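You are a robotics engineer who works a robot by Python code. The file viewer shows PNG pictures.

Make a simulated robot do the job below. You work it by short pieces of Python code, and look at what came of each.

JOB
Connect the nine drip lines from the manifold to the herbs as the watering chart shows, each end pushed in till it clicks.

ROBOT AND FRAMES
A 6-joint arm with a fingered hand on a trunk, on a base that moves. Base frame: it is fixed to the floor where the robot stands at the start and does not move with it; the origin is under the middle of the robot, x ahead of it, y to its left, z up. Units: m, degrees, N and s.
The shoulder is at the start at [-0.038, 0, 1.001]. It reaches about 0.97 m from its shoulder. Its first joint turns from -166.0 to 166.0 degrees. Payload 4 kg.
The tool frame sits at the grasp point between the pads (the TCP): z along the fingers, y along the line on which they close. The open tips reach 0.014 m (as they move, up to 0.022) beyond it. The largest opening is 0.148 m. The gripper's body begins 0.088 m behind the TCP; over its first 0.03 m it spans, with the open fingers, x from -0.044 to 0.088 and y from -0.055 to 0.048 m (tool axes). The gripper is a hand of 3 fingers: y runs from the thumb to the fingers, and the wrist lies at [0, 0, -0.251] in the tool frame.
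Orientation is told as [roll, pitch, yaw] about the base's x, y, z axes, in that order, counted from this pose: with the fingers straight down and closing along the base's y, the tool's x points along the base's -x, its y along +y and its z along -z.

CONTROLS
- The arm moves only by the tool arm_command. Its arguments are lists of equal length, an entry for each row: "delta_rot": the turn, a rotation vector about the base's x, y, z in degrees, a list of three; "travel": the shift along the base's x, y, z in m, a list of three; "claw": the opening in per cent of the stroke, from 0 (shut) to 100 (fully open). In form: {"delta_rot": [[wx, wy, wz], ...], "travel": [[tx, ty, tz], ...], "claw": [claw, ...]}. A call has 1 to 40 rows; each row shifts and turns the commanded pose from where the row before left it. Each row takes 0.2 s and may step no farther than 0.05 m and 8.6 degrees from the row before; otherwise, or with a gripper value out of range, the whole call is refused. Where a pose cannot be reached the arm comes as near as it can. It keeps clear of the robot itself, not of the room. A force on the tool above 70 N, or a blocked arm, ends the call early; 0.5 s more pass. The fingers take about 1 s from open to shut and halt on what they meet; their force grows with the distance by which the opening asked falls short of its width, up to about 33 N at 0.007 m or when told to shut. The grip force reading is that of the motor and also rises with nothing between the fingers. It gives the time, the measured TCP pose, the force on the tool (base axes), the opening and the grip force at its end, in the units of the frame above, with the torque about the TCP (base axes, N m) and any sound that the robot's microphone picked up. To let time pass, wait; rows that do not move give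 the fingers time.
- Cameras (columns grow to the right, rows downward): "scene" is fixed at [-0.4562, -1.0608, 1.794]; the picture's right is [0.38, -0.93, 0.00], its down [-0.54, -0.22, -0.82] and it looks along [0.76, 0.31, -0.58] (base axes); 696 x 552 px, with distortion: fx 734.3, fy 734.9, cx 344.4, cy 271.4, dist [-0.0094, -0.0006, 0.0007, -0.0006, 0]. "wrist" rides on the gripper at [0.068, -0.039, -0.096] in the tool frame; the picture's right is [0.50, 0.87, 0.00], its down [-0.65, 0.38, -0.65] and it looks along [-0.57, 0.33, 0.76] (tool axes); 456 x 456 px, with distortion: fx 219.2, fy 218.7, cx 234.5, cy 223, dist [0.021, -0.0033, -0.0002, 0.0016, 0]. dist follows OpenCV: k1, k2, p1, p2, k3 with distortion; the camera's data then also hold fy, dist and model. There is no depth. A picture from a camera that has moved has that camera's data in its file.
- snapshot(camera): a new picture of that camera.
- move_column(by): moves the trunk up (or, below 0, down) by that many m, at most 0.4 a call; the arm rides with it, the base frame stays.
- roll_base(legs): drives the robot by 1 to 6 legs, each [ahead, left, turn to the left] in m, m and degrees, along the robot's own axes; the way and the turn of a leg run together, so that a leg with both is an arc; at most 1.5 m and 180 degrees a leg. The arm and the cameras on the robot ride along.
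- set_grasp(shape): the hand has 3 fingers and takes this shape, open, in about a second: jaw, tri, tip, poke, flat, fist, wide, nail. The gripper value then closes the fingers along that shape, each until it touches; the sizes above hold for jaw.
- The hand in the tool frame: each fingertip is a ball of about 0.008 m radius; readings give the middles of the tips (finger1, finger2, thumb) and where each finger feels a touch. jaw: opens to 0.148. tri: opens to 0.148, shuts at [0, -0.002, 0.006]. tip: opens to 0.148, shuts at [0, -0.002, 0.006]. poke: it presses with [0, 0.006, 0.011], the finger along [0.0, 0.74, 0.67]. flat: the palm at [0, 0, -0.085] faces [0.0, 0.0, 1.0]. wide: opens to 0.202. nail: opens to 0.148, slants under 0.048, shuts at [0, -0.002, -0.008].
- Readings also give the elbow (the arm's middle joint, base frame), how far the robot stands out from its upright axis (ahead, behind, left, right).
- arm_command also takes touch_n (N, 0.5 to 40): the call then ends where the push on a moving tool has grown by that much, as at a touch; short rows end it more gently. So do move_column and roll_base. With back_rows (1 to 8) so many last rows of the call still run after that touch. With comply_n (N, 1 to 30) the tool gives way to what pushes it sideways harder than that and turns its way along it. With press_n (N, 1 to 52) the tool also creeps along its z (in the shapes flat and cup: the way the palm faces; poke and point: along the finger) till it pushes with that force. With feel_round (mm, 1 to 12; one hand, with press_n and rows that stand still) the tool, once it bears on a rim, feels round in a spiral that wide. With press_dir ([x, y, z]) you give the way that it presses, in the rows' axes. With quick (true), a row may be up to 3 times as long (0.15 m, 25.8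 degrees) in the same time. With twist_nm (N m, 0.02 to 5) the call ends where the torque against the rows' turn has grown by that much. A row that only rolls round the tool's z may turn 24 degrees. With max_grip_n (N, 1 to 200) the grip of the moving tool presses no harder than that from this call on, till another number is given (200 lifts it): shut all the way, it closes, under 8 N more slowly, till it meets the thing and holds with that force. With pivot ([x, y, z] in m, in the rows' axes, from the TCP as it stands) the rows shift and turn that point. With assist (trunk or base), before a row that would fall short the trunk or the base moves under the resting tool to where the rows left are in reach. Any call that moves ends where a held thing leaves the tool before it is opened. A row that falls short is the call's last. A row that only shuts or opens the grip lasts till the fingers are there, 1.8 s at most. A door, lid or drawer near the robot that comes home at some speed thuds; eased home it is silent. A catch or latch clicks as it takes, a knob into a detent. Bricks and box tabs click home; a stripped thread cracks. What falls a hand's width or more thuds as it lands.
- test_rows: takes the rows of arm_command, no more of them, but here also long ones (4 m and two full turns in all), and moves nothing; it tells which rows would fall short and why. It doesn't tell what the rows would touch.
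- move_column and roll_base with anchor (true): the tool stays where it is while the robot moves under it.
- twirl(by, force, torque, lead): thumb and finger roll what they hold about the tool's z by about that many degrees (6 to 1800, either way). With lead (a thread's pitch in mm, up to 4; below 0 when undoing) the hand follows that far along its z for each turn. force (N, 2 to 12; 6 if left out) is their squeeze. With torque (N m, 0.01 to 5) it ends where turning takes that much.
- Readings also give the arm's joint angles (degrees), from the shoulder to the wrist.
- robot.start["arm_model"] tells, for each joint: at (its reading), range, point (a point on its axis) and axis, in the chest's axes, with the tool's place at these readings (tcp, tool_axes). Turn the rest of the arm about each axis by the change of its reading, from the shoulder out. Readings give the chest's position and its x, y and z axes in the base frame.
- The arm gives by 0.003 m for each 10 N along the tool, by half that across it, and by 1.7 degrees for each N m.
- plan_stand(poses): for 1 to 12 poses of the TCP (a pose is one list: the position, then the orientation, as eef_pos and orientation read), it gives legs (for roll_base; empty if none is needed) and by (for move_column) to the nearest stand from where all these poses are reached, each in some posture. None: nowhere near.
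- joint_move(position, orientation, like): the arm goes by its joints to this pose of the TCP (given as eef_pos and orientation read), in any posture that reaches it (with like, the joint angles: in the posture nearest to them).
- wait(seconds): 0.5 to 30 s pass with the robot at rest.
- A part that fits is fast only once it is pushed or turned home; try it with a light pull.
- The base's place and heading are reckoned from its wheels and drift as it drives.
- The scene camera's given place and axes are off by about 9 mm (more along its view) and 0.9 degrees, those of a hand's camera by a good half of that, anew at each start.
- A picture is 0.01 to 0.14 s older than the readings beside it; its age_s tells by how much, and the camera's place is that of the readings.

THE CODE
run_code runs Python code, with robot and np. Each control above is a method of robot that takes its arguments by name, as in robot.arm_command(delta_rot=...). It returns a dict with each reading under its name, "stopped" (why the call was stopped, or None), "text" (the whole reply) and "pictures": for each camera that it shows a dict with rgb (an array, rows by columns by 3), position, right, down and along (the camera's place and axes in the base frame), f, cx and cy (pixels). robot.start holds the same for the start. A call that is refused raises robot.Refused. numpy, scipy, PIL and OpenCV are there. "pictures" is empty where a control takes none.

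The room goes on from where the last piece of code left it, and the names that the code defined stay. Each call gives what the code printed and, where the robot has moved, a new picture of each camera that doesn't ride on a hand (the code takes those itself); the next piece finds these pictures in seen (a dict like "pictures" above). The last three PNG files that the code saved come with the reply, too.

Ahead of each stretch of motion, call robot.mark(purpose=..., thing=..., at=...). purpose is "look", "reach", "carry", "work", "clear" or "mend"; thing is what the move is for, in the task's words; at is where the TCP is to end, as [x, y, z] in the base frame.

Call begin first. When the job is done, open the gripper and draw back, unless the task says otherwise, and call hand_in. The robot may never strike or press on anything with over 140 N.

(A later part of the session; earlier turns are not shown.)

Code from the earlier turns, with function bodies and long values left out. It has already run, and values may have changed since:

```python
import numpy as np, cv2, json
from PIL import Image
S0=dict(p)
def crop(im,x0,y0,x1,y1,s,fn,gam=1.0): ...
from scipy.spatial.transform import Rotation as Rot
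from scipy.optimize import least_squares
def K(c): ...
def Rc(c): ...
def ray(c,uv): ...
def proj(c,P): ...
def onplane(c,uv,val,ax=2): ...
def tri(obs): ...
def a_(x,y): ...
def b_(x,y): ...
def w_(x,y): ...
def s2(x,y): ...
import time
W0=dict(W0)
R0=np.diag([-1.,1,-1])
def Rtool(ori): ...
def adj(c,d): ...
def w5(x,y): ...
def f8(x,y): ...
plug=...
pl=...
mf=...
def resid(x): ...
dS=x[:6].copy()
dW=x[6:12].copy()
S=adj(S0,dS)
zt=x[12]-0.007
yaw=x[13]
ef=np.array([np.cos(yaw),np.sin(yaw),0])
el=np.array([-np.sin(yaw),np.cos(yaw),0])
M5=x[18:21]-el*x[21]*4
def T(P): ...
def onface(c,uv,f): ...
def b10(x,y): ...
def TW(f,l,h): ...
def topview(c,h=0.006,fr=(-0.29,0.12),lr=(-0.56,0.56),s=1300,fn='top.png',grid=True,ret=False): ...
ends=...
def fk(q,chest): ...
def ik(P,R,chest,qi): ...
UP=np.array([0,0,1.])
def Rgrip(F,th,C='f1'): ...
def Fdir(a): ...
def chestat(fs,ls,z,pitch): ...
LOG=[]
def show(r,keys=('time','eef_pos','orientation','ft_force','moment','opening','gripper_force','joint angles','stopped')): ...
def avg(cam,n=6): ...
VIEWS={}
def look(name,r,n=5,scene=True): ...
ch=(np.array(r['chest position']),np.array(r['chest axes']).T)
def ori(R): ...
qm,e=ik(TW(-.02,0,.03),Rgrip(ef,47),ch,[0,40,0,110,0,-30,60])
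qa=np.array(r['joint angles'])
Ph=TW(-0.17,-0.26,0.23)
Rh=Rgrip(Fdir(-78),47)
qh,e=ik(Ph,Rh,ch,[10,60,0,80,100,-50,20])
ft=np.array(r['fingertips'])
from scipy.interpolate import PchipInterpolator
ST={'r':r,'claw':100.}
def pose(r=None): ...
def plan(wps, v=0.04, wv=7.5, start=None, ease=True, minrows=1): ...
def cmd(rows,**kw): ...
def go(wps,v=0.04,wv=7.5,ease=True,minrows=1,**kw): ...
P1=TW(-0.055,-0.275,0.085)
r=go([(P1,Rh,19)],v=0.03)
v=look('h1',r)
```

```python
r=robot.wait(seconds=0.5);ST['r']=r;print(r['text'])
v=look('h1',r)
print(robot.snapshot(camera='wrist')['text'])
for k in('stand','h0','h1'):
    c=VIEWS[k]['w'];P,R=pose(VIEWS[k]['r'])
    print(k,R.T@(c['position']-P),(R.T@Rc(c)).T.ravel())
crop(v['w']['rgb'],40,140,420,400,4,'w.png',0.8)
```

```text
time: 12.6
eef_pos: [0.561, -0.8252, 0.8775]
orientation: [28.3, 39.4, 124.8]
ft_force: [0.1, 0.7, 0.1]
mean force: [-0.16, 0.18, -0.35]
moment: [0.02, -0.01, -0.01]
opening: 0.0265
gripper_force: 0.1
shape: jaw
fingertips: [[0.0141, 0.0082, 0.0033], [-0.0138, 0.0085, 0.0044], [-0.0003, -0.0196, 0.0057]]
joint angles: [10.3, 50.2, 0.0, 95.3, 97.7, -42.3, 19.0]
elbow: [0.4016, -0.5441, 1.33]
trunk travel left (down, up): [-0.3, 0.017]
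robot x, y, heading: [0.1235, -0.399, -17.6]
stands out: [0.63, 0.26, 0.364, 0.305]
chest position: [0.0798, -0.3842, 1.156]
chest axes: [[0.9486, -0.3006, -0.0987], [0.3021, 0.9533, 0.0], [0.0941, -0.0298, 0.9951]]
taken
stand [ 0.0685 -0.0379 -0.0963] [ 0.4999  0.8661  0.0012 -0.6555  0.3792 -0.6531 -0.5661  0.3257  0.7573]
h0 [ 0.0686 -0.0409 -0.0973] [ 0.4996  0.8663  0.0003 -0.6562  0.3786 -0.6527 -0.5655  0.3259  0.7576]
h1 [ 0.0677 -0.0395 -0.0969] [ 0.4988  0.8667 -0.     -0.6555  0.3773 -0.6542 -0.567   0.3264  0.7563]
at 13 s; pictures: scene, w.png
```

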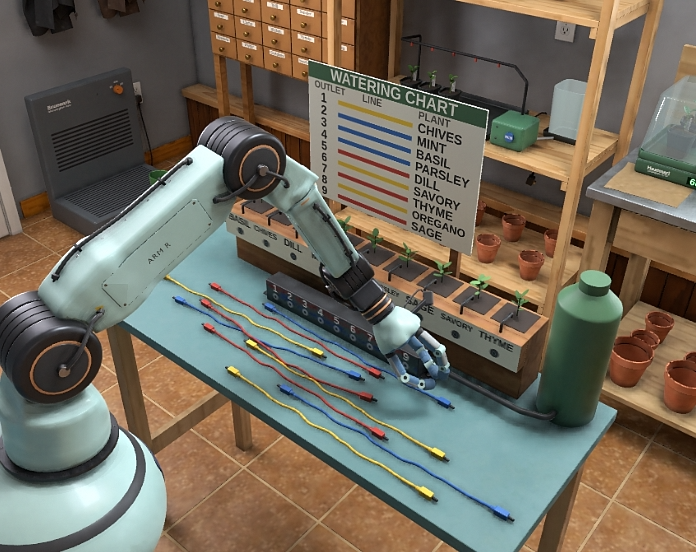

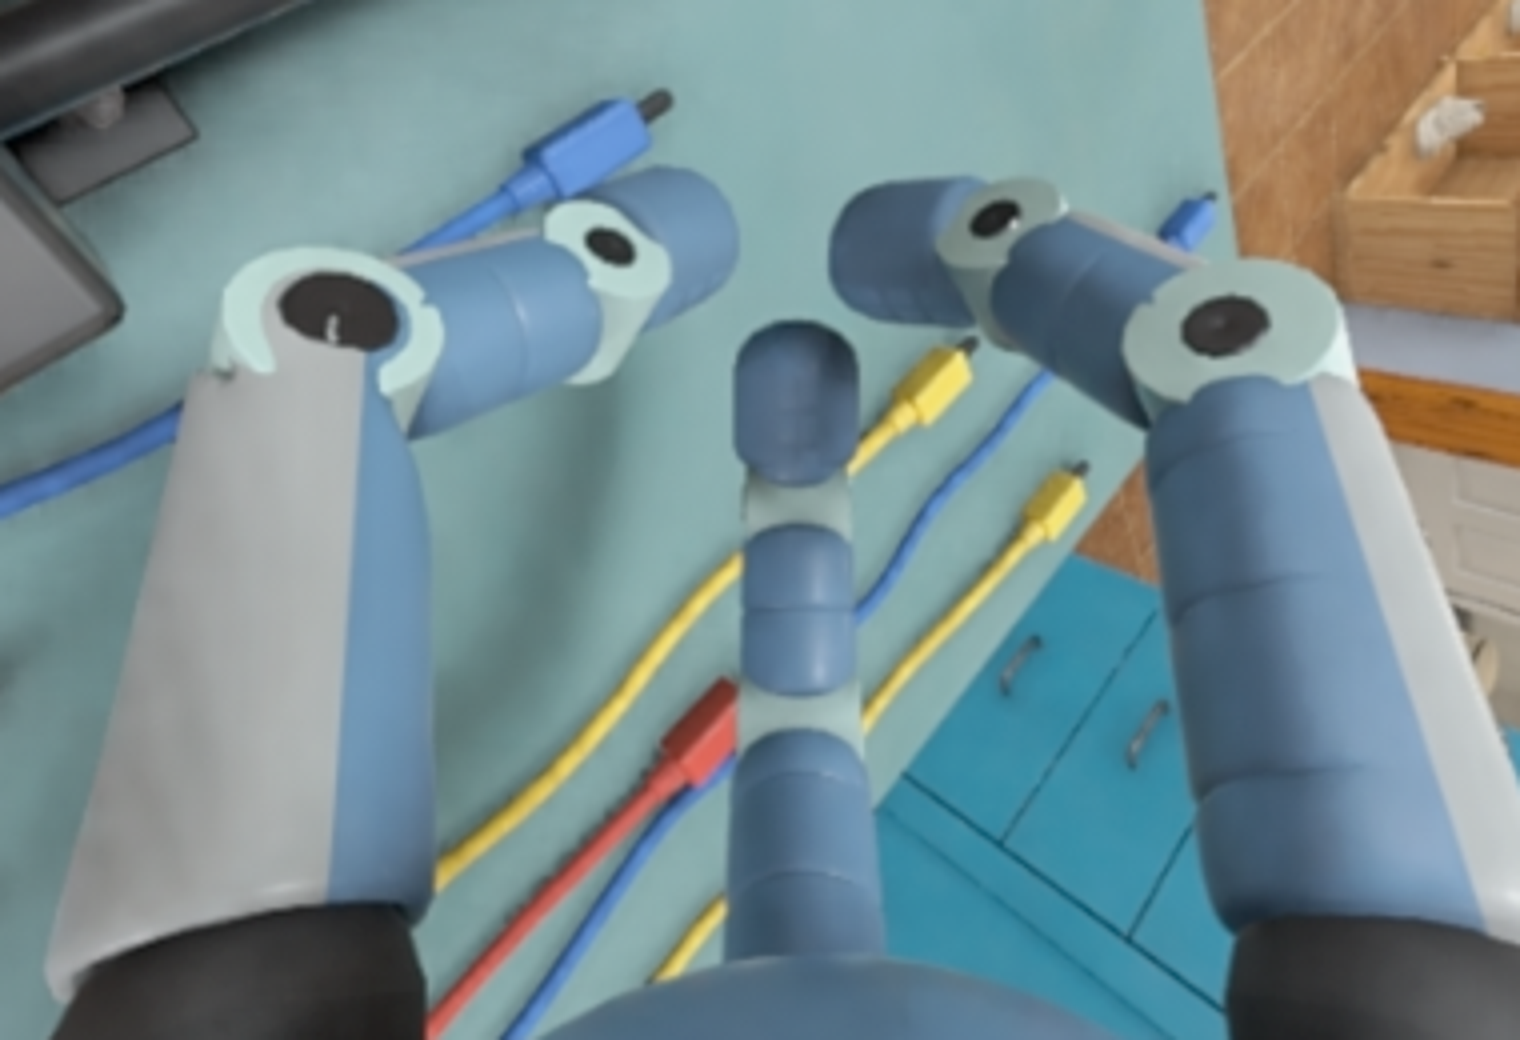

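```python
Mx=np.mean([pose(VIEWS[k]['r'])[1].T@Rc(VIEWS[k]['w']) for k in('stand','h0','h1')],axis=0)
al=np.array([-0.5665,0.3265,0.7567]);ri=np.array([0.4995,0.8663,0]);al-=ri*(ri@al);al/=np.linalg.norm(al);dn=np.cross(al,ri)
CT=dict(W0);CT.pop('rgb');CT.update(position=np.array([0.068,-0.0392,-0.0965]),right=ri,down=dn,along=al)
def c4(x,y): return (40+(x+.5)/4-.5,140+(y+.5)/4-.5)
def c3(x,y): return ((x+.5)/3-.5,(y+.5)/3-.5)
obs={'open':{'th':[c3(203,641),c3(236,461)],'f1':[c3(1268,643),c3(1212,459)]},'c19':{'th':[c4(338,310),c4(610,246)],'f1':[c4(1225,326),c4(995,218)]}}
tp={'open':{'th':(82.2,6.1),'f1':(82.0,6.0)},'c19':{'th':(19.6,5.7),'f1':(16.3,3.3)}}
U={'th':np.array([0,-1.,0]),'f1':np.array([.866,.5,0]),'f2':np.array([-.866,.5,0])};N={'th':np.array([1.,0,0]),'f1':np.array([.5,-.866,0])}
for dd in (np.zeros(6),dW):
  C=adj(CT,dd)
  for k in obs:
    for f in('th','f1'):
        Q=[]
        for uv,wd in zip(obs[k][f],(0.0095,0.0085)):
            o,d=ray(C,uv);P=o+d*(wd-o@N[f])/(d@N[f]);Q.append(np.array([P@U[f],P[2]])*1000)
        print(k,f,Q[0].round(1),Q[1].round(1),np.linalg.norm(Q[0]-Q[1]).round(1),np.linalg.norm(Q[1]-tp[k][f]).round(1))
  print((proj(C,np.array(r['fingertips']))-[40,140]+.5)*4)
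crop(v['w']['rgb'],160,150,220,200,18,'w.png',0.9)
crop(VIEWS['h0']['w']['rgb'],0,50,110,230,6,'a.png',0.9)
```

```text
open th [ 61.3 -46.3] [ 73.  -16.1] 32.4 24.0
open f1 [ 64.7 -48.9] [ 75.5 -18.9] 31.9 25.8
c19 th [ 47.9 -39.9] [ 27.1 -14.6] 32.7 21.7
c19 f1 [ 47.4 -41.7] [ 32.9 -13.3] 31.9 23.5
[[882.1435 247.5037]
 [782.9414 369.9291]
 [657.2704 229.3329]]
open th [ 63.  -47.6] [ 74.6 -17.5] 32.3 24.8
open f1 [ 63.4 -48.9] [ 74.4 -18.5] 32.3 25.7
c19 th [ 49.7 -41.2] [ 29.2 -16.3] 32.3 24.0
c19 f1 [ 45.8 -41.5] [ 31.1 -12.5] 32.5 21.6
[[896.2322 245.7509]
 [796.3873 368.2672]
 [672.5163 228.6853]]
at 13 s; pictures: w.png, a.png
```

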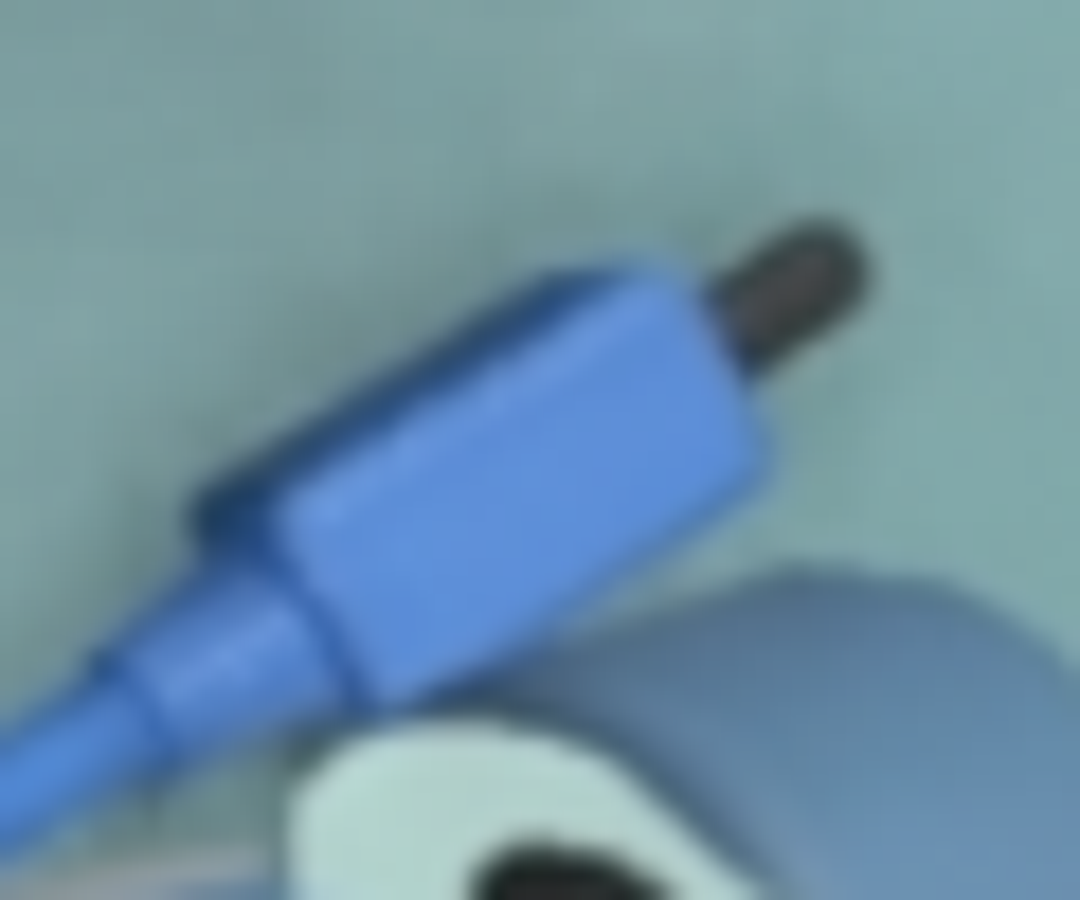

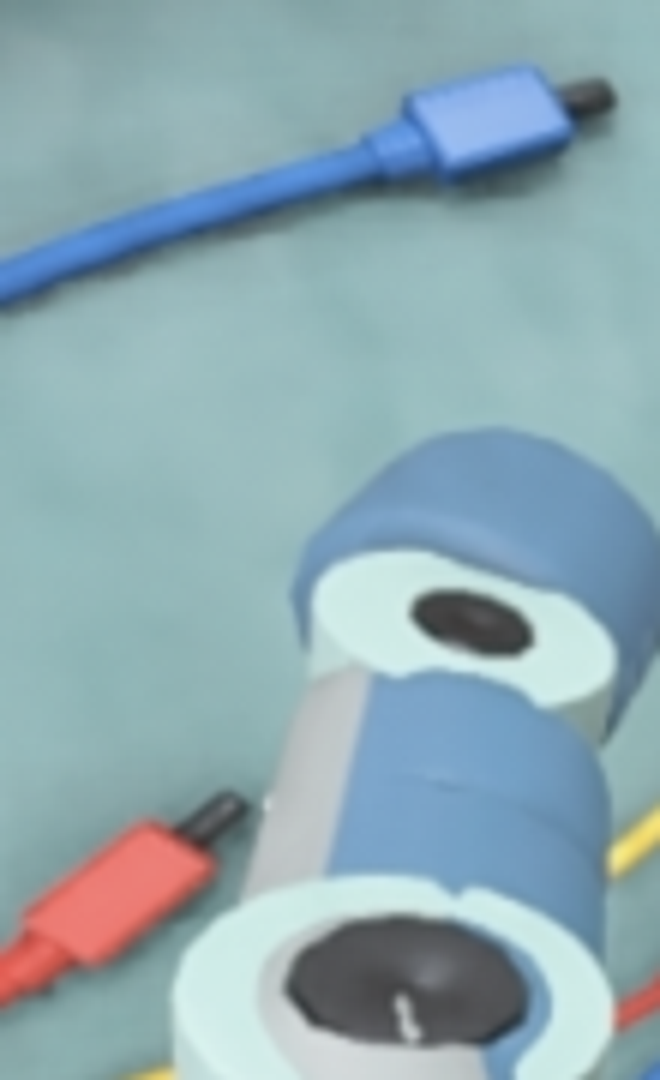

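```python
from scipy.special import ndtr
def fproj(c,P):
    q=(np.atleast_2d(P)-c['position'])@np.array([c['right'],c['down'],c['along']]).T
    x=q[:,0]/q[:,2];y=q[:,1]/q[:,2];k1,k2,p1,p2,_=c['dist'];r2=x*x+y*y;g=1+k1*r2+k2*r2*r2
    return np.c_[c['f']*(x*g+2*p1*x*y+p2*(r2+2*x*x))+c['cx'],c['fy']*(y*g+p1*(r2+2*y*y)+2*p2*x*y)+c['cy']]
def sdist(uv,px,hull=True):
    if hull: uv=uv[cv2.convexHull(uv.astype(np.float32),returnPoints=False)[:,0]]
    e=np.roll(uv,-1,0)-uv;n=np.c_[-e[:,1],e[:,0]];ln=np.linalg.norm(n,axis=1);ok=ln>1e-6;n=n[ok]/ln[ok,None];u=uv[ok]
    if len(n)<3: return np.full(len(px),-99.)
    if ((uv.mean(0)-u)*n).sum()<0: n=-n
    return (px@n.T-(u*n).sum(1)).min(1)
ang=np.linspace(0,2*np.pi,16,endpoint=False);CIR=np.c_[np.zeros(16),np.cos(ang),np.sin(ang)]*1.013
DIM=dict(L=.024,W=.011,H=.011,bl=.012,br=.0023,rl=.008,rr=.0034,cr=.0023)
def plugparts(D):
    L,W,H=D['L']/2,D['W']/2,D['H']/2
    box=np.array([[a*L,b*W,c*H] for a in(-1,1) for b in(-1,1) for c in(-1,1)])
    barb=np.r_[CIR*D['br']+[L,0,0],CIR*D['br']+[L+D['bl']-.001,0,0],CIR*D['br']*.6+[L+D['bl'],0,0]]
    rel=np.r_[CIR*D['rr']-[L,0,0],CIR*D['rr']-[L+D['rl'],0,0]]
    cab=np.r_[CIR*D['cr']-[L+D['rl'],0,0],CIR*D['cr']-[L+D['rl']+.012,0,0]]
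    return box,barb,rel,cab
def plugcov(c,P,R,D,px,sg):
    box,barb,rel,cab=plugparts(D);cc=R.T@(c['position']-P);hf=np.array([D['L'],D['W'],D['H']])/2
    ub=fproj(c,P+box@R.T);ab=ndtr(sdist(ub,px)/sg);fw=[]
    for a in range(3):
        s=np.sign(cc[a]);fw.append(ndtr(sdist(ub[box[:,a]*s>0],px)/sg)*(abs(cc[a])>hf[a])+1e-9)
    fw=np.array(fw);fw=fw/fw.sum(0)
    A=lambda Q:ndtr(sdist(fproj(c,P+Q@R.T),px)/sg)
    lay=[('c',A(cab)),('r',A(rel)),('x',ab),('b',A(barb))]
    if cc[0]>0: lay=lay[::-1]
    rem=np.ones(len(px));o={}
    for k,a in lay: o[k]=a*rem;rem=rem*(1-a)
    return np.c_[o['b'],o['r'],o['c'],(o['x']*fw).T],rem
def fingerchain(tip):
    # knuckle, distal joint and tip of one finger (tool frame), from its tip reading
    tip=np.array(tip);rr=np.hypot(*tip[:2]);u=np.r_[tip[:2]/rr,0]
    kr=np.interp(rr,[.008,.018,.082],[.045,.0478,.063]);kz=np.interp(rr,[.008,.018,.082],[-.0405,-.0412,-.048])
    dr=np.interp(rr,[.008,.018,.082],[.024,.030,.0745]);dz=np.interp(rr,[.008,.018,.082],[-.015,-.0145,-.018])
    return [u*.033+[0,0,-.092],u*kr+[0,0,kz],u*dr+[0,0,dz],tip]
def fingerdist(ct,ft,px,which=(0,1,2),rads=(.011,.0115,.0105,.009)):
    # smallest gap (m) between each pixel's ray and the fingers; ct = camera in the tool frame
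    n=cv2.undistortPoints(px[:,None].astype(float),K(ct),np.array(ct['dist']))[:,0];d=np.c_[n,np.ones(len(n))]@Rc(ct).T;d/=np.linalg.norm(d,axis=1)[:,None]
    best=np.full(len(px),9.)
    for i in which:
        chn=fingerchain(ft[i])
        for j in range(3):
            for s in np.linspace(0,1,9):
                Q=chn[j]*(1-s)+chn[j+1]*s-ct['position'];best=np.minimum(best,np.linalg.norm(np.cross(d,Q),axis=1)-(rads[j]*(1-s)+rads[j+1]*s))
    return best
def gridpx(uv,m,shape):
    x0,y0=np.maximum(np.floor(uv.min(0)-m),0).astype(int);x1,y1=np.minimum(np.ceil(uv.max(0)+m),[shape[1]-1,shape[0]-1]).astype(int)
    X,Y=np.meshgrid(np.arange(x0,x1+1),np.arange(y0,y1+1));return np.c_[X.ravel(),Y.ravel()].astype(float)
def plugpx(c,P,R,D,m=3,ft=None,ct=None,which=(0,1,2),gap=0.0008):
    box,barb,rel,cab=plugparts(D);us=[fproj(c,P+Q@R.T) for Q in(box,barb,rel)]
    px=gridpx(np.vstack(us),m,c['rgb'].shape)
    if len(px)==0: return px
    px=px[np.max([sdist(u,px) for u in us],0)>-m]
    if ft is not None and len(px): px=px[fingerdist(ct,ft,px,which)>gap]
    return px
def photres(c,px,cov,rem):
    I=c['rgb'][px[:,1].astype(int),px[:,0].astype(int)].astype(float);q=(px-px.mean(0))/(px.std(0)+1e-6)
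    A=np.c_[cov,rem,rem*q[:,0],rem*q[:,1]]
    co=np.linalg.solve(A.T@A+1e-3*np.eye(A.shape[1]),A.T@I);e=I-A@co
    m=e.mean(1,keepdims=True);return (e-m*0.45).ravel()
def Ryaw(a): return Rot.from_euler('z',a).as_matrix()
def lsq(f,n,step,iters=12,fs=8.,prior=None):
    x=np.zeros(n);step=np.array(step,float)
    def cost(x):
        e=f(x);return (2*fs*fs*(np.sqrt(1+(e/fs)**2)-1)).sum()+(0 if prior is None else (prior(x)**2).sum()),e
    c0,e=cost(x);H=np.eye(n)
    for it in range(iters):
        J=np.array([(f(x+np.eye(n)[i]*step[i])-f(x-np.eye(n)[i]*step[i]))/2 for i in range(n)]).T
        w=1/np.sqrt(1+(e/fs)**2);H=J.T@(J*w[:,None]);g=J.T@(e*w)
        if prior is not None:
            p0=prior(x);Jp=np.array([prior(x+np.eye(n)[i]*step[i])-p0 for i in range(n)]).T;H=H+Jp.T@Jp;g=g+Jp.T@p0
        d=-np.linalg.solve(H+1e-6*np.trace(H)/n*np.eye(n),g)*step;best=None
        for k in(2.5,1.3,.5,.15):
            c1,e1=cost(x+k*d)
            if c1<c0 and(best is None or c1<best[0]): best=(c1,e1,k)
            elif best is not None: break
        if best is None: break
        x=x+best[2]*d;dc=c0-best[0];c0,e=best[:2]
        if dc<1e-4*c0: break
    return x,float(np.sqrt(np.mean(e**2)))
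def wcam(v,d=None): return adj(v['w'],dW if d is None else d)
def overlay(c,polys,box,s,fn=None,gam=.85):
    x0,y0,x1,y1=[int(a) for a in box];x0=max(x0,0);y0=max(y0,0)
    a=(255*(c['rgb'][y0:y1,x0:x1]/255.)**gam).astype(np.uint8);a=cv2.resize(a,None,fx=s,fy=s,interpolation=cv2.INTER_CUBIC)
    for Q,col,mode in polys:
        u=(fproj(c,np.array(Q))-[x0,y0]+.5)*s-.5
        if mode=='hull': cv2.polylines(a,[cv2.convexHull((u*16).astype(np.int32))],True,col,1,cv2.LINE_AA,4)
        elif mode=='line': cv2.polylines(a,[(u*16).astype(np.int32)],False,col,1,cv2.LINE_AA,4)
        else:
            for p in u: cv2.drawMarker(a,(int(round(p[0])),int(round(p[1]))),col,0,9,1)
    if fn: Image.fromarray(a).save(fn)
    return a
def plugpolys(P,R,D=None,col=(255,255,255)):
    box,barb,rel,cab=plugparts(D or DIM)
    return [(P+Q@R.T,col,'hull') for Q in(box,box[box[:,2]>0],barb,rel)]
def tile(ims,fn,cols=None):
    cols=cols or len(ims);h=max(i.shape[0] for i in ims);w=max(i.shape[1] for i in ims);rows=-(-len(ims)//cols)
    o=np.zeros((rows*h,cols*w,3),np.uint8)
    for k,i in enumerate(ims): o[k//cols*h:k//cols*h+i.shape[0],k%cols*w:k%cols*w+i.shape[1]]=i
    Image.fromarray(o).save(fn)
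def fitview(c,P,R,ft=None,free=False,sg=.7,D=None,iters=3):
    # fit the plug in one picture: shift across the ray and yaw (with free: also depth)
    D=D or DIM
    for m,s in [(6,2.),(4,1.1),(3,sg)][-iters:]:
        px=plugpx(c,P,R,D,m,ft,adj(CT,dW));d=P-c['position'];dist=np.linalg.norm(d);d/=dist;a=np.cross(d,UP);a/=np.linalg.norm(a);b=np.cross(d,a);h=dist/c['f']*.2
        if len(px)<30: return P,R,99
        fr=free and m==3
        g=lambda x:(P+a*x[0]+b*x[1]+(d*x[3] if fr else 0),Ryaw(x[2])@R)
        x,e=lsq(lambda x:photres(c,px,*plugcov(c,*g(x),D,px,s)),3+fr,[h,h,.02,dist*.01][:3+fr]);P,R=g(x)
    return P,R,e
t0=time.time();ims=[]
for nm,uv in(('h1',c4(588,148)),('h0',c3(243,211))):
    c=wcam(VIEWS[nm]);P=onplane(c,uv,zt+.0055);P,R,e=fitview(c,P,Ryaw(yaw-np.pi/2),VIEWS[nm]['r']['fingertips'],True)
    print(nm,T(P),np.degrees(np.arctan2(R[1,0],R[0,0])-yaw),e);u=fproj(c,P)[0];ims.append(overlay(c,plugpolys(P,R),(u[0]-30,u[1]-22,u[0]+30,u[1]+22),9))
for k,a in(('B2R',-90),('B3R',-90)):
    c=S;P=onplane(c,b_(*ends[k]),zt+.0055);P,R,e=fitview(c,P,Ryaw(yaw-np.pi/2),None,True)
    print(k,T(P),np.degrees(np.arctan2(R[1,0],R[0,0])-yaw),e);u=fproj(c,P)[0];ims.append(overlay(c,plugpolys(P,R),(u[0]-20,u[1]-15,u[0]+20,u[1]+15),13))
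tile(ims,'a.png',2);print(time.time()-t0)
```

```text
h1 [-0.0379 -0.2904  0.0062] -90.02221219218319 5.4181269970646255
h0 [-0.0305 -0.2953 -0.0082] -91.14292849037432 9.231160705508206
B2R [-0.0125 -0.2851 -0.0086] -88.63253736115233 10.521795230153861
B3R [-0.1844 -0.5075  0.0116] -90.62501985558153 11.685223891968821
2.9076335430145264
at 13 s; pictures: a.png
```

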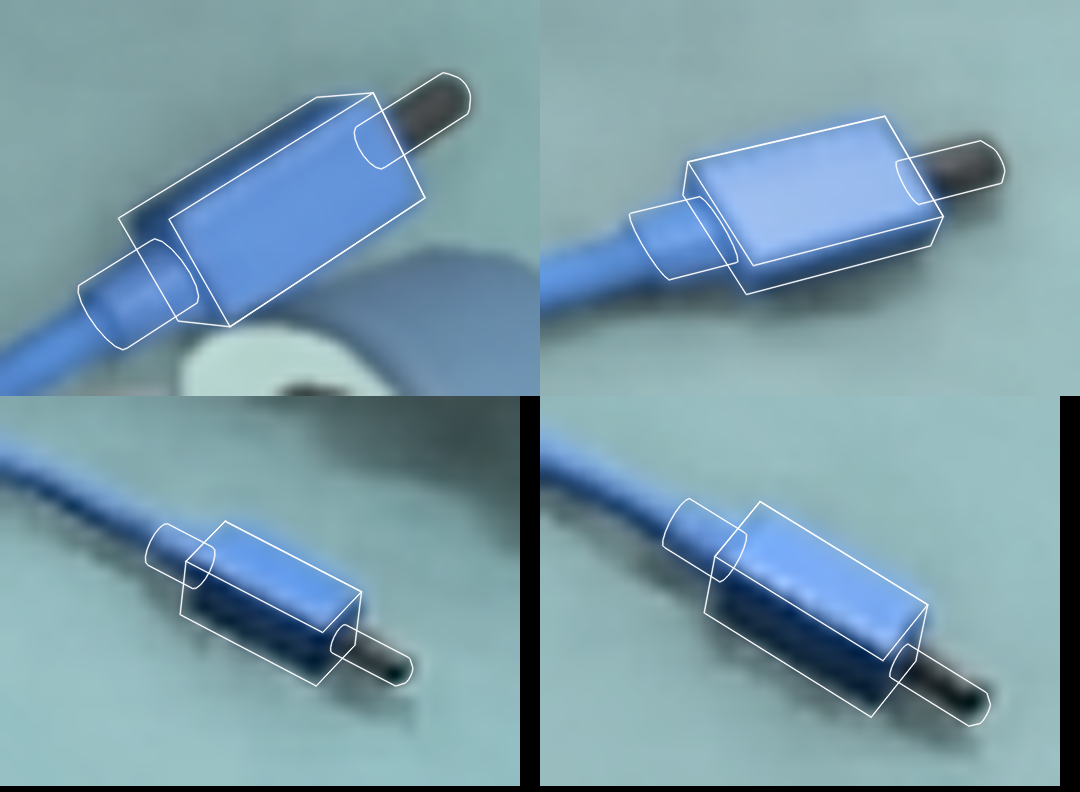

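```python
def ringcov(c,P,n,rads,px,sg):
    a=np.cross(UP,n);a/=np.linalg.norm(a);b=np.cross(n,a);an=np.linspace(0,2*np.pi,28,endpoint=False);E=(np.outer(np.cos(an),a)+np.outer(np.sin(an),b))*1.004
    A=[ndtr(sdist(fproj(c,P+E*r),px,False)/sg) for r in rads]
    return np.array([A[i]-(A[i+1] if i+1<len(A) else 0) for i in range(len(A))]).T,1-A[0]
RING={'m':[.0075,.003],'p':[.0085,.003]}
def ringpx(c,P,r,m,ft=None,gap=.0008):
    an=np.linspace(0,2*np.pi,28,endpoint=False);u=fproj(c,P+(np.outer(np.cos(an),el)+np.outer(np.sin(an),UP))*r)
    px=gridpx(u,m,c['rgb'].shape)
    if len(px)==0: return px
    px=px[sdist(u,px,False)>-m]
    if ft is not None and len(px): px=px[fingerdist(adj(CT,dW),ft,px)>gap]
    return px
def fitring(c,P,kind,ft=None,stages=((5,1.6),(2.5,.7)),freer=False):
    rads=np.array(RING[kind])
    for m,s in stages:
        px=ringpx(c,P,rads[0],m,ft);h=np.linalg.norm(P-c['position'])/c['f']*.2
        if len(px)<20: return P,rads,99
        fr=freer and m<3
        g=lambda x:(P+el*x[0]+UP*x[1],ef,rads+(x[2:] if fr else 0))
        x,e=lsq(lambda x:photres(c,px,*ringcov(c,*g(x),px,s)),2+fr*len(rads),[h]*(2+fr*len(rads)));P,_,rads=g(x)
    return P,rads,e
VIEWS['start']={'r':{k:robot.start[k] for k in robot.start if k!='pictures'},'w':W0,'s':S0}
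clicks={'stand':{k:c3(*u) for k,u in dict(B3R=(474,293),Y3R=(628,316),Y2R=(620,423),R3R=(740,454),R2R=(768,537),B2R=(628,547),R1R=(761,594),B1R=(796,582),Y1R=(866,621),B3L=(921,527),Y3L=(1025,553),Y2L=(989,621),R3L=(1071,645),R2L=(1075,696),B1L=(1125,695),R1L=(1057,733),B2L=(957,704)).items()},
'h0':{k:c3(*u) for k,u in dict(B2R=(243,211),Y2R=(545,446),B3R=(765,399),Y3R=(662,562),R3R=(377,620),R2R=(60,597)).items()},
'h1':{k:c4(*u) for k,u in dict(B2R=(588,148),Y2R=(933,385),Y3R=(1055,506),R3R=(705,735)).items()},
'start':{k:b for k,(a,b) in plug.items()},'S':{k:b_(*u) for k,u in ends.items()}}
OBS=[];PY={}
for nm,D_ in clicks.items():
    c=S if nm=='S' else wcam(VIEWS[nm]);ft=None if nm=='S' else VIEWS[nm]['r']['fingertips'];o=[]
    for k,uv in D_.items():
        P=onplane(c,uv,zt+.003);P,R,e=fitview(c,P,Ryaw(yaw+(np.pi/2 if k[2]=='L' else -np.pi/2)),ft,iters=2)
        u=fproj(c,P)[0];a=np.degrees(np.arctan2(R[1,0],R[0,0])-yaw);o.append('%s d%.1f a%.0f e%.0f'%(k,np.linalg.norm(u-uv),a,e))
        if np.linalg.norm(u-uv)<2.5: OBS.append((nm,k,u));PY.setdefault(k,{})[nm]=a
    print(nm,o)
rc={'S':{**{('p',i):a for i,(a,b) in pl.items()},**{('m',i):a for i,(a,b) in mf.items()}},
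'start':{**{('p',i):b for i,(a,b) in pl.items() if b},**{('m',i):b for i,(a,b) in mf.items() if b}},
'stand':{('p',8-i):c3(*u) for i,u in enumerate([(541,634),(619,667),(692,697),(759,724),(821,750),(880,774),(934,796),(986,817),(1034,836)])}}
for nm,D_ in rc.items():
    c=S if nm=='S' else wcam(VIEWS[nm]);o=[]
    for k,uv in D_.items():
        P=onface(c,uv,0 if k[0]=='m' else .054);P,rr,e=fitring(c,P,k[0],None,((2.5,.7),),nm=='S');u=fproj(c,P)[0]
        o.append('%s%d d%.1f %s'%(k[0],k[1],np.linalg.norm(u-uv),(rr*1000).round(1)));OBS.append((nm,k,u if np.linalg.norm(u-uv)<1 else np.array(uv)))
    print(nm,o)
```

```text
stand ['B3R d0.9 a-89 e6', 'Y3R d1.2 a-91 e7', 'Y2R d0.6 a-91 e7', 'R3R d0.6 a-91 e6', 'R2R d0.7 a-76 e5', 'B2R d0.6 a-89 e4', 'R1R d1.0 a-90 e6', 'B1R d0.9 a-80 e4', 'Y1R d0.8 a-88 e6', 'B3L d0.1 a90 e5', 'Y3L d0.5 a91 e6', 'Y2L d0.9 a93 e8', 'R3L d0.6 a89 e4', 'R2L d0.5 a86 e5', 'B1L d1.4 a95 e3', 'R1L d0.9 a91 e4', 'B2L d0.6 a91 e5']
h0 ['B2R d0.4 a-91 e10', 'Y2R d1.1 a-90 e7', 'B3R d0.8 a-88 e4', 'Y3R d0.9 a-89 e6', 'R3R d0.9 a-91 e6', 'R2R d1.2 a-76 e6']
h1 ['B2R d0.5 a-90 e6', 'Y2R d0.7 a-88 e10', 'Y3R d0.6 a-87 e10', 'R3R d1.0 a-88 e11']
start ['Y1L d1.1 a96 e7', 'B1L d0.6 a91 e6', 'R1L d0.3 a88 e6', 'R2L d0.3 a83 e9', 'R3L d0.6 a87 e7', 'Y2L d0.9 a93 e11', 'Y3L d0.7 a93 e10', 'B2L d0.6 a93 e6', 'R2R d1.7 a-77 e10', 'R1R d1.1 a-93 e10', 'B1R d1.3 a-82 e6']
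S ['Y1L d1.3 a95 e13', 'Y1R d1.3 a-90 e12', 'B1L d0.9 a91 e10', 'B1R d0.8 a-81 e10', 'R1L d0.7 a89 e10', 'R1R d0.8 a-92 e12', 'R2L d1.2 a86 e13', 'R2R d0.4 a-76 e11', 'R3L d1.2 a87 e11', 'R3R d1.1 a-94 e11', 'Y2L d1.4 a92 e17', 'Y2R d1.3 a-93 e13', 'Y3L d1.3 a92 e14', 'Y3R d0.9 a-93 e12', 'B2L d1.2 a92 e8', 'B2R d0.4 a-89 e11', 'B3L d1.4 a94 e12', 'B3R d0.4 a-91 e12']
S ['p0 d0.1 [8.8 6.4]', 'p1 d0.2 [9.  5.5]', 'p2 d0.2 [7.5 7. ]', 'p3 d0.1 [7.5 6.8]', 'p4 d0.2 [8.5 7.4]', 'p5 d0.1 [8.4 6.7]', 'p6 d0.2 [8.  7.6]', 'p7 d0.1 [8.2 7.8]', 'p8 d0.1 [8.5 7.1]', 'm0 d0.2 [7.2 3. ]', 'm1 d0.0 [7.5 2.8]', 'm2 d0.1 [7.5 3. ]', 'm3 d0.2 [7.6 3. ]', 'm4 d0.2 [7.7 3.2]', 'm5 d0.0 [7.7 2.7]', 'm6 d0.1 [7.8 3. ]', 'm7 d0.1 [7.7 2.9]', 'm8 d0.2 [7.8 3. ]']
start ['p0 d0.3 [8.5 3. ]', 'p1 d0.4 [8.5 3. ]', 'p2 d0.2 [8.5 3. ]', 'p5 d0.9 [8.5 3. ]', 'm0 d0.2 [7.5 3. ]', 'm1 d0.1 [7.5 3. ]', 'm2 d0.2 [7.5 3. ]', 'm6 d0.1 [7.5 3. ]', 'm7 d0.1 [7.5 3. ]']
stand ['p8 d0.4 [8.5 3. ]', 'p7 d0.2 [8.5 3. ]', 'p6 d0.1 [8.5 3. ]', 'p5 d0.2 [8.5 3. ]', 'p4 d0.2 [8.5 3. ]', 'p3 d0.1 [8.5 3. ]', 'p2 d0.2 [8.5 3. ]', 'p1 d0.3 [8.5 3. ]', 'p0 d0.4 [8.5 3. ]']
at 13 s; pictures: none, as the robot has not moved
```

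```python
def f7(x,y): return (310+(x+.5)/7-.5,130+(y+.5)/7-.5)
HS={'start':{'f1k':f8(280,675),'f1d':f8(253,838),'thk':f8(880,637),'thd':f8(966,792),0:f8(228,915),1:f8(718,540),2:f8(1026,862)},
    'stand':{'f1k':f7(277,640),'f1d':f7(203,815),'thk':f7(920,703),'thd':f7(967,893),0:f7(158,900),1:f7(662,585),2:f7(1012,990)},
    'h0':{0:s2(862,653),1:s2(717,760),2:s2(795,658)}}
HW={'thk':c3(203,641),'thd':c3(236,461),'f1k':c3(1268,643),'f1d':c3(1212,459)}
ftopen=np.array(robot.start['fingertips'])
def campose(v):
    # tool pose as the camera's data give it
    c=v['w'];R=Rc(c)@Rc(CT).T;return c['position']-R@CT['position'],R
def camat(P,R,d,rgb=None):
    c=adj(CT,d);c['position']=P+R@c['position']
    for k in('right','down','along'): c[k]=R@c[k]
    if rgb is not None: c['rgb']=rgb
    return c
def meanpose(v):
    P1,R1=campose(v);P2,R2=pose(v['r']);return (P1+P2)/2,Rot.from_matrix([R1,R2]).mean().as_matrix()
def runBA(verbose=True):
    global dS,dW,zt,S,BAx,PLUG,SOCK,VP
    vn=sorted({o[0] for o in OBS}-{'S'});pk=sorted({o[1] for o in OBS if isinstance(o[1],str)});MP={n:meanpose(VIEWS[n]) for n in vn}
    o1=30;o2=o1+6*len(vn)
    def un(x):
        VP={}
        for i,n in enumerate(vn):
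            d=x[o1+6*i:o1+6*i+6];P,R=MP[n];P=P+d[:3];R=Rot.from_rotvec(d[3:]).as_matrix()@R
            if n=='start': Z=Ryaw(x[23]);P=Z@P+[x[21],x[22],0];R=Z@R
            VP[n]=(P,R)
        u=np.array([np.sin(x[13]),-np.cos(x[13]),0]);X={k:np.array([x[o2+2*i],x[o2+2*i+1],x[12]]) for i,k in enumerate(pk)}
        for i in range(9): X[('p',i)]=x[14:17]+u*.085*(i-4)*(1+x[17]);X[('m',i)]=x[18:21]+u*.045*(i-4)*(1+x[17])
        return VP,X
    def res(x):
        VP,X=un(x);Sx=adj(S0,x[:6]);C={n:camat(*VP[n],x[6:12]) for n in vn};C['S']=Sx;ct=adj(CT,x[6:12])
        r=[x[:3]/.008,x[3:6]/.012,x[6:9]/.004,x[9:12]/.007,x[21:23]/.005,[x[23]/.005,x[17]/SCALE_SD],(x[24:30]-[.063,-.048,.0745,-.018,.0095,.0085])/.0015]
        for i in range(len(vn)): r+=[x[o1+6*i:o1+6*i+3]/.0007,x[o1+6*i+3:o1+6*i+6]/.0015]
        for n,k,u in OBS: r.append((fproj(C[n],X[k])[0]-u)/(.3 if n=='S' else .4))
        F={f+j:U[f]*x[24+2*a]+[0,0,x[25+2*a]]+N[f]*x[28+a] for f in('th','f1') for a,j in enumerate('kd')};F.update({i:ftopen[i] for i in range(3)})
        for n,D_ in HS.items():
            for k,u in D_.items(): r.append((fproj(Sx,VP[n][0]+VP[n][1]@F[k])[0]-u)/(.5 if isinstance(k,str) else 1.))
        for k,u in HW.items(): r.append((fproj(ct,F[k])[0]-u)/1.5)
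        r.append((fproj(ct,ftopen[1])[0]-w5(1190,995))/[.5,1.5])
        return np.concatenate([np.ravel(a) for a in r])
    x0=np.r_[dS,dW,zt+.0055,yaw,TW(.054,0,.106),0,M5,0,0,0,.063,-.048,.0745,-.018,.0095,.0085,np.zeros(6*len(vn)),np.ravel([onplane(S,b_(*ends[k]),zt+.005)[:2] for k in pk])]
    s=least_squares(res,x0,loss='soft_l1',f_scale=2,x_scale=.003);x=s.x;sd=np.sqrt(np.diag(np.linalg.inv(s.jac.T@s.jac)))
    VP,X=un(x);dS=x[:6];dW=x[6:12];S=adj(S0,dS);BAx=x;PLUG={k:X[k] for k in pk};SOCK={k:X[k] for k in X if not isinstance(k,str)}
    if verbose:
        print('cost',s.cost,len(s.fun));print('dS',x[:6],'\ndW',x[6:12],sd[6:12],'\nzplug',x[12],sd[12],'yaw',np.degrees(x[13]),'\np',x[14:18],sd[14:18],'\nm',x[18:21],sd[18:21],'\nbase',x[21:24],'fing',x[24:30])
        for i,n in enumerate(vn): print(n,(x[o1+6*i:o1+6*i+6]*1000).round(1))
    return x
SCALE_SD=.02
x=runBA()
print(PLUG['B2R'],PLUG['B2R']-pose()[0])
```

```text
cost 28.987083770809235 274
dS [-0.0025 -0.0074  0.0182  0.0207  0.0019 -0.0086] 
dW [-0.0026 -0.0012 -0.0023  0.0011 -0.0016  0.0021] [0.0003 0.0007 0.0009 0.002  0.0018 0.002 ] 
zplug 0.803785624226646 0.0009528656790975374 yaw -17.35514142912327 
p [ 0.7312 -0.5944  0.9055 -0.0054] [0.0014 0.0011 0.0012 0.0028] 
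m [ 0.6814 -0.579   0.8199] [0.0014 0.0011 0.0012] 
base [-0.004  -0.0013  0.0027] fing [ 0.0655 -0.046   0.0774 -0.0143  0.0086  0.0075]
h0 [ 0.4  0.6  0.1  0.1 -0.3 -0.2]
h1 [-0.3 -0.7  0.  -0.2  0.2  0.5]
stand [-0.1 -0.  -0.2  0.1  0.3 -0.4]
start [-0.1 -0.   0.1  0.6 -0.5  0.4]
[ 0.5734 -0.8462  0.8038] [ 0.0124 -0.021  -0.0737]
at 13 s; pictures: none, as the robot has not moved
```

```python
def setframe(x,dz=0.0053):
    global M5,zt,yaw,ef,el
    M5=x[18:21].copy();zt=x[12]-dz;yaw=x[13];ef=np.array([np.cos(yaw),np.sin(yaw),0]);el=np.array([-np.sin(yaw),np.cos(yaw),0])
setframe(BAx)
def wcam(v,d=None): return camat(*meanpose(v),dW if d is None else d,v['w']['rgb'])
items=[]
for nm,ks in(('h1',['B2R','Y2R']),('h0',['B2R','R2R','R3R','Y2R'])):
    c=wcam(VIEWS[nm])
    for k in ks:
        P,R,e=fitview(c,PLUG[k],Ryaw(yaw+np.radians(PY[k][nm])),VIEWS[nm]['r']['fingertips'],iters=2);items.append((c,P,R,plugpx(c,P,R,DIM,3,VIEWS[nm]['r']['fingertips'],adj(CT,dW))))
for k in('B3R','Y3R','Y2R','R3R'):
    P,R,e=fitview(S,PLUG[k],Ryaw(yaw-np.pi/2),iters=2);items.append((S,P,R,plugpx(S,P,R,DIM,3)))
keys=['L','W','H','bl','br','rl','rr','cr']
def f(x):
    D={k:DIM[k]+x[i] for i,k in enumerate(keys)}
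    return np.concatenate([photres(c,px,*plugcov(c,P+[x[8+3*i],x[9+3*i],0],Ryaw(x[10+3*i])@R,D,px,.62)) for i,(c,P,R,px) in enumerate(items)])
x,e=lsq(f,8+3*len(items),[.0002]*8+[.0002,.0002,.02]*len(items))
print({k:round(1000*(DIM[k]+x[i]),2) for i,k in enumerate(keys)},e)
for k in PLUG: print(k,T(PLUG[k])[:2].round(4),end='; ')
print();print(T(SOCK[('p',4)]),T(M5))
c=wcam(VIEWS['h1'])
# hose: intersect the plane through its picture in the wrist view with rays of the scene view
o,d1=ray(c,c3(100,480));_,d2=ray(c,c3(700,232));n=np.cross(d1,d2)
for uv in(b_(1150,442),b_(1300,515),b_(1450,595)):
    o2,d=ray(S,uv);print('hose',T(o2+d*((o-o2)@n)/(d@n)))
print('man corner',T(tri([(c,c3(216,655)),(S,a_(815,755))])[0]))
```

```text
{'L': np.float64(23.19), 'W': np.float64(11.18), 'H': np.float64(10.28), 'bl': np.float64(10.92), 'br': np.float64(2.49), 'rl': np.float64(7.03), 'rr': np.float64(3.25), 'cr': np.float64(2.27)} 9.207279176293502
B1L [-0.1355  0.3468]; B1R [-0.0751 -0.1102]; B2L [-0.0227  0.1747]; B2R [-0.0234 -0.2873]; B3L [-0.1915 -0.0353]; B3R [-0.1755 -0.498 ]; R1L [-0.0477  0.3257]; R1R [-0.0426 -0.1365]; R2L [-0.1054  0.2939]; R2R [-0.1066 -0.1647]; R3L [-0.1595  0.2227]; R3R [-0.1671 -0.2396]; Y1L [-0.0952  0.4518]; Y1R [-0.0708 -0.0093]; Y2L [-0.1393  0.113 ]; Y2R [-0.1379 -0.3501]; Y3L [-0.2214  0.0802]; Y3R [-0.2217 -0.3833]; 
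[0.0521 0.0001 0.107 ] [0.     0.     0.0214]
hose [ 0.0272 -0.2251  0.0291]
hose [ 0.0261 -0.3113  0.033 ]
hose [ 0.0254 -0.3926  0.0324]
man corner [ 0.0007 -0.2077  0.0545]
at 13 s; pictures: none, as the robot has not moved
```

```python
DIM.update(L=.0235,W=.0112,H=.0107,bl=.011,br=.0025,rl=.007,rr=.00325,cr=.00227)
def handballs(ft):
    B=[]
    for i in range(3):
        chn=fingerchain(ft[i]);rads=(.012,.0115,.0095,.0085)
        for j in range(3):
            for s in np.linspace(0,1,6): B.append((np.r_[chn[j]*(1-s)+chn[j+1]*s,rads[j]*(1-s)+rads[j+1]*s],'%s%d'%(['f1','f2','th'][i],j)))
        u=np.r_[np.array(ft[i][:2])/np.hypot(*ft[i][:2]),0]
        for z in(-.104,-.12): B.append((np.r_[u*.03+[0,0,z],.021],'palm'))
    B+=[(np.r_[0,0,z,rr],'wrist') for z,rr in((-.125,.04),(-.16,.038),(-.19,.036),(-.22,.045),(-.251,.06))]
    B.append((np.r_[CT['position']-CT['along']*.008,.02],'cam'))
    return np.array([b[0] for b in B]),[b[1] for b in B]
def TT(Q): d=np.atleast_2d(Q)-M5;return np.c_[d@ef,d@el,np.atleast_2d(Q)[:,2]-zt]
def boxd(q,lo,hi): return np.linalg.norm(np.maximum(np.maximum(np.array(lo)-q,q-np.array(hi)),0),axis=1)
def clear(P,R,ft):
    B,nm=handballs(ft);q=TT(P+B[:,:3]@R.T);o={}
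    for k,d in dict(man=boxd(q,[0,-.209,0],[.048,.209,.056]),hose=boxd(q,[.026,-.42,.031],[.026,-.2,.031])-.007,planter=boxd(q,[.052,-.388,.085],[.16,.388,.152]),pbase=boxd(q,[.07,-.375,0],[.15,.375,.09]),plants=boxd(q,[.06,-.37,.15],[.15,.37,.225]),chart=boxd(q,[.15,-.22,.15],[.18,.22,.58]),tank=boxd(q,[.085,-.47,0],[.085,-.47,.3])-.062,table=q[:,2]).items():
        d=d-B[:,3];i=d.argmin()
        if d[i]<.025: o[k]=(round(d[i]*1000,1),nm[i])
    return o
def tipsat(rr,z=.005): return [U['f1']*rr+[0,0,z],U['f2']*rr+[0,0,z],U['th']*rr+[0,0,z]]
AB=-U['f1']*.0078+[0,0,.005]   # middle of the pinch (thumb and finger 2) in the tool frame
def grasppose(Pp,a,th=47,xc=.005,skew=0,hz=.008):
    R=Rgrip(Fdir(a+skew),th);Q=np.array(Pp)+Fdir(a)*(xc-DIM['L']/2);Q[2]=zt+hz
    return Q-R@AB,R
for sk in(0,6,10,14):
    P,R=grasppose(PLUG['B2R'],-90,47,.006,sk);print(sk,clear(P,R,tipsat(.02)))
for sk in(0,8,12,16):
    P,R=grasppose(PLUG['R1R'],-91,47,.006,sk);print('R1R',sk,clear(P,R,tipsat(.02)))
for sk in(0,20,30,40):
    P,R=grasppose(PLUG['B2L'],91,47,.012,-sk);print('B2L',sk,clear(P,R,tipsat(.018)))
```

```text
0 {'man': (np.float64(-7.6), 'th0'), 'hose': (np.float64(-10.2), 'th0'), 'planter': (np.float64(-17.1), 'cam'), 'pbase': (np.float64(14.7), 'cam'), 'plants': (np.float64(14.1), 'cam'), 'table': (np.float64(-2.1), 'th2')}
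6 {'man': (np.float64(-8.1), 'th0'), 'hose': (np.float64(-5.5), 'th0'), 'planter': (np.float64(-12.0), 'cam'), 'pbase': (np.float64(18.0), 'cam'), 'plants': (np.float64(16.0), 'cam'), 'table': (np.float64(-2.1), 'th2')}
10 {'man': (np.float64(-8.1), 'th0'), 'hose': (np.float64(-2.1), 'th0'), 'planter': (np.float64(-8.2), 'cam'), 'pbase': (np.float64(20.7), 'cam'), 'plants': (np.float64(17.9), 'cam'), 'table': (np.float64(-2.1), 'th2')}
14 {'man': (np.float64(-5.4), 'th0'), 'hose': (np.float64(1.5), 'th0'), 'planter': (np.float64(-4.1), 'cam'), 'pbase': (np.float64(23.8), 'cam'), 'plants': (np.float64(20.2), 'cam'), 'table': (np.float64(-2.1), 'th2')}
R1R 0 {'man': (np.float64(-11.5), 'th0'), 'planter': (np.float64(1.2), 'cam'), 'plants': (np.float64(23.5), 'cam'), 'table': (np.float64(-2.1), 'th2')}
R1R 8 {'man': (np.float64(-5.0), 'th0'), 'planter': (np.float64(8.0), 'cam'), 'table': (np.float64(-2.1), 'th2')}
R1R 12 {'man': (np.float64(-1.5), 'th0'), 'planter': (np.float64(11.9), 'cam'), 'table': (np.float64(-2.1), 'th2')}
R1R 16 {'man': (np.float64(2.2), 'th0'), 'planter': (np.float64(16.0), 'cam'), 'table': (np.float64(-2.1), 'th2')}
B2L 0 {'man': (np.float64(-11.8), 'f20'), 'planter': (np.float64(20.2), 'wrist'), 'plants': (np.float64(19.5), 'wrist'), 'table': (np.float64(-1.4), 'th2')}
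B2L 20 {'man': (np.float64(-11.5), 'f20'), 'table': (np.float64(-1.4), 'th2')}
B2L 30 {'man': (np.float64(-3.3), 'f20'), 'table': (np.float64(-1.4), 'th2')}
B2L 40 {'man': (np.float64(2.6), 'f22'), 'table': (np.float64(-1.4), 'th2')}
at 13 s; pictures: none, as the robot has not moved
```

```python
ST['cmd']=(P1+np.array([.0018,.0009,.0004]),Rh@Rtool([28.0,39.2,124.7]).T@Rh)
print(ST['cmd'][0]-meanpose(VIEWS['h1'])[0],np.degrees(Rot.from_matrix(ST['cmd'][1]@meanpose(VIEWS['h1'])[1].T).as_rotvec()))
def cmd(rows,**kw):
    r=robot.arm_command(**rows,**kw);ST['r']=r;ST['claw']=rows['claw'][-1];LOG.append({k:r[k] for k in r if k!='pictures'})
    P,R=ST['cmd']
    for t,w in zip(rows['travel'],rows['delta_rot']): P=P+t;R=Rot.from_rotvec(w,degrees=True).as_matrix()@R
    ST['cmd']=pose(r) if(r['stopped'] or 'press_n' in kw or 'comply_n' in kw) else(P,R)
    return r
def go(wps,v=0.04,wv=7.5,ease=True,minrows=1,hold=0,**kw):
    rows=plan(wps,v,wv,start=ST['cmd'],ease=ease,minrows=minrows)
    for i in range(hold): rows['travel'].append([0,0,0]);rows['delta_rot'].append([0,0,0]);rows['claw'].append(rows['claw'][-1])
    while len(rows['claw'])>40:
        r=cmd({k:a[:40] for k,a in rows.items()},**kw);rows={k:a[40:] for k,a in rows.items()}
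        if r['stopped']: return r
    return cmd(rows,**kw)
def brief(r=None):
    r=r or ST['r'];P,R=pose(r);F=np.array(r.get('mean force',r['ft_force']))
    print('t',r['time'],'T',T(P),'err mm',((P-ST['cmd'][0])*1000).round(1),'F(f,l,z)',np.array([F@ef,F@el,F[2]]).round(1),'open',r['opening'],'grip',r['gripper_force'],'stop',r['stopped'])
    known=('time','eef_pos','orientation','ft_force','moment','opening','gripper_force','shape','elbow','trunk travel','robot x','stands out','chest','joints allow','mean force')
    print('  ',' | '.join(l for l in r['text'].split('\n') if not l.startswith(known)))
Pg,Rg=grasppose(PLUG['B2R'],-90,47,.006,22);print(clear(Pg,Rg,tipsat(.022)))
robot.mark(purpose='reach',thing='blue drip line',at=list(Pg))
r=go([(Pg+UP*.016,Rg,22)],v=.02);brief()
v=look('g0',r);c=wcam(v)
a=overlay(c,plugpolys(PLUG['B2R'],Ryaw(yaw-np.pi/2)),(130,120,350,290),5,'w.png')
crop(v['s']['rgb'],370,310,490,420,8,'a.png',0.8)
```

```text
[-0.0017 -0.0013 -0.0011] [-0.0481  0.0715 -0.0672]
{'man': (np.float64(-0.0), 'th0'), 'hose': (np.float64(9.0), 'th0'), 'planter': (np.float64(5.0), 'cam'), 'table': (np.float64(-2.8), 'th2')}
t 13.8 T [-0.0229 -0.2831  0.0327] err mm [-0.1  0.1 -0.4] F(f,l,z) [-0.5 -1.2  0. ] open 0.0304 grip 0.0 stop None
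   fingertips: [[0.0203, 0.012, 0.0058], [-0.0209, 0.012, 0.006], [-0.001, -0.024, 0.0065]] | touch: [-, -, [0.0014, -0.0575, -0.061]] | joint angles: [12.8, 55.5, 0.0, 94.6, 80.6, -36.2, 26.8]
at 14 s; pictures: scene, w.png, a.png
```

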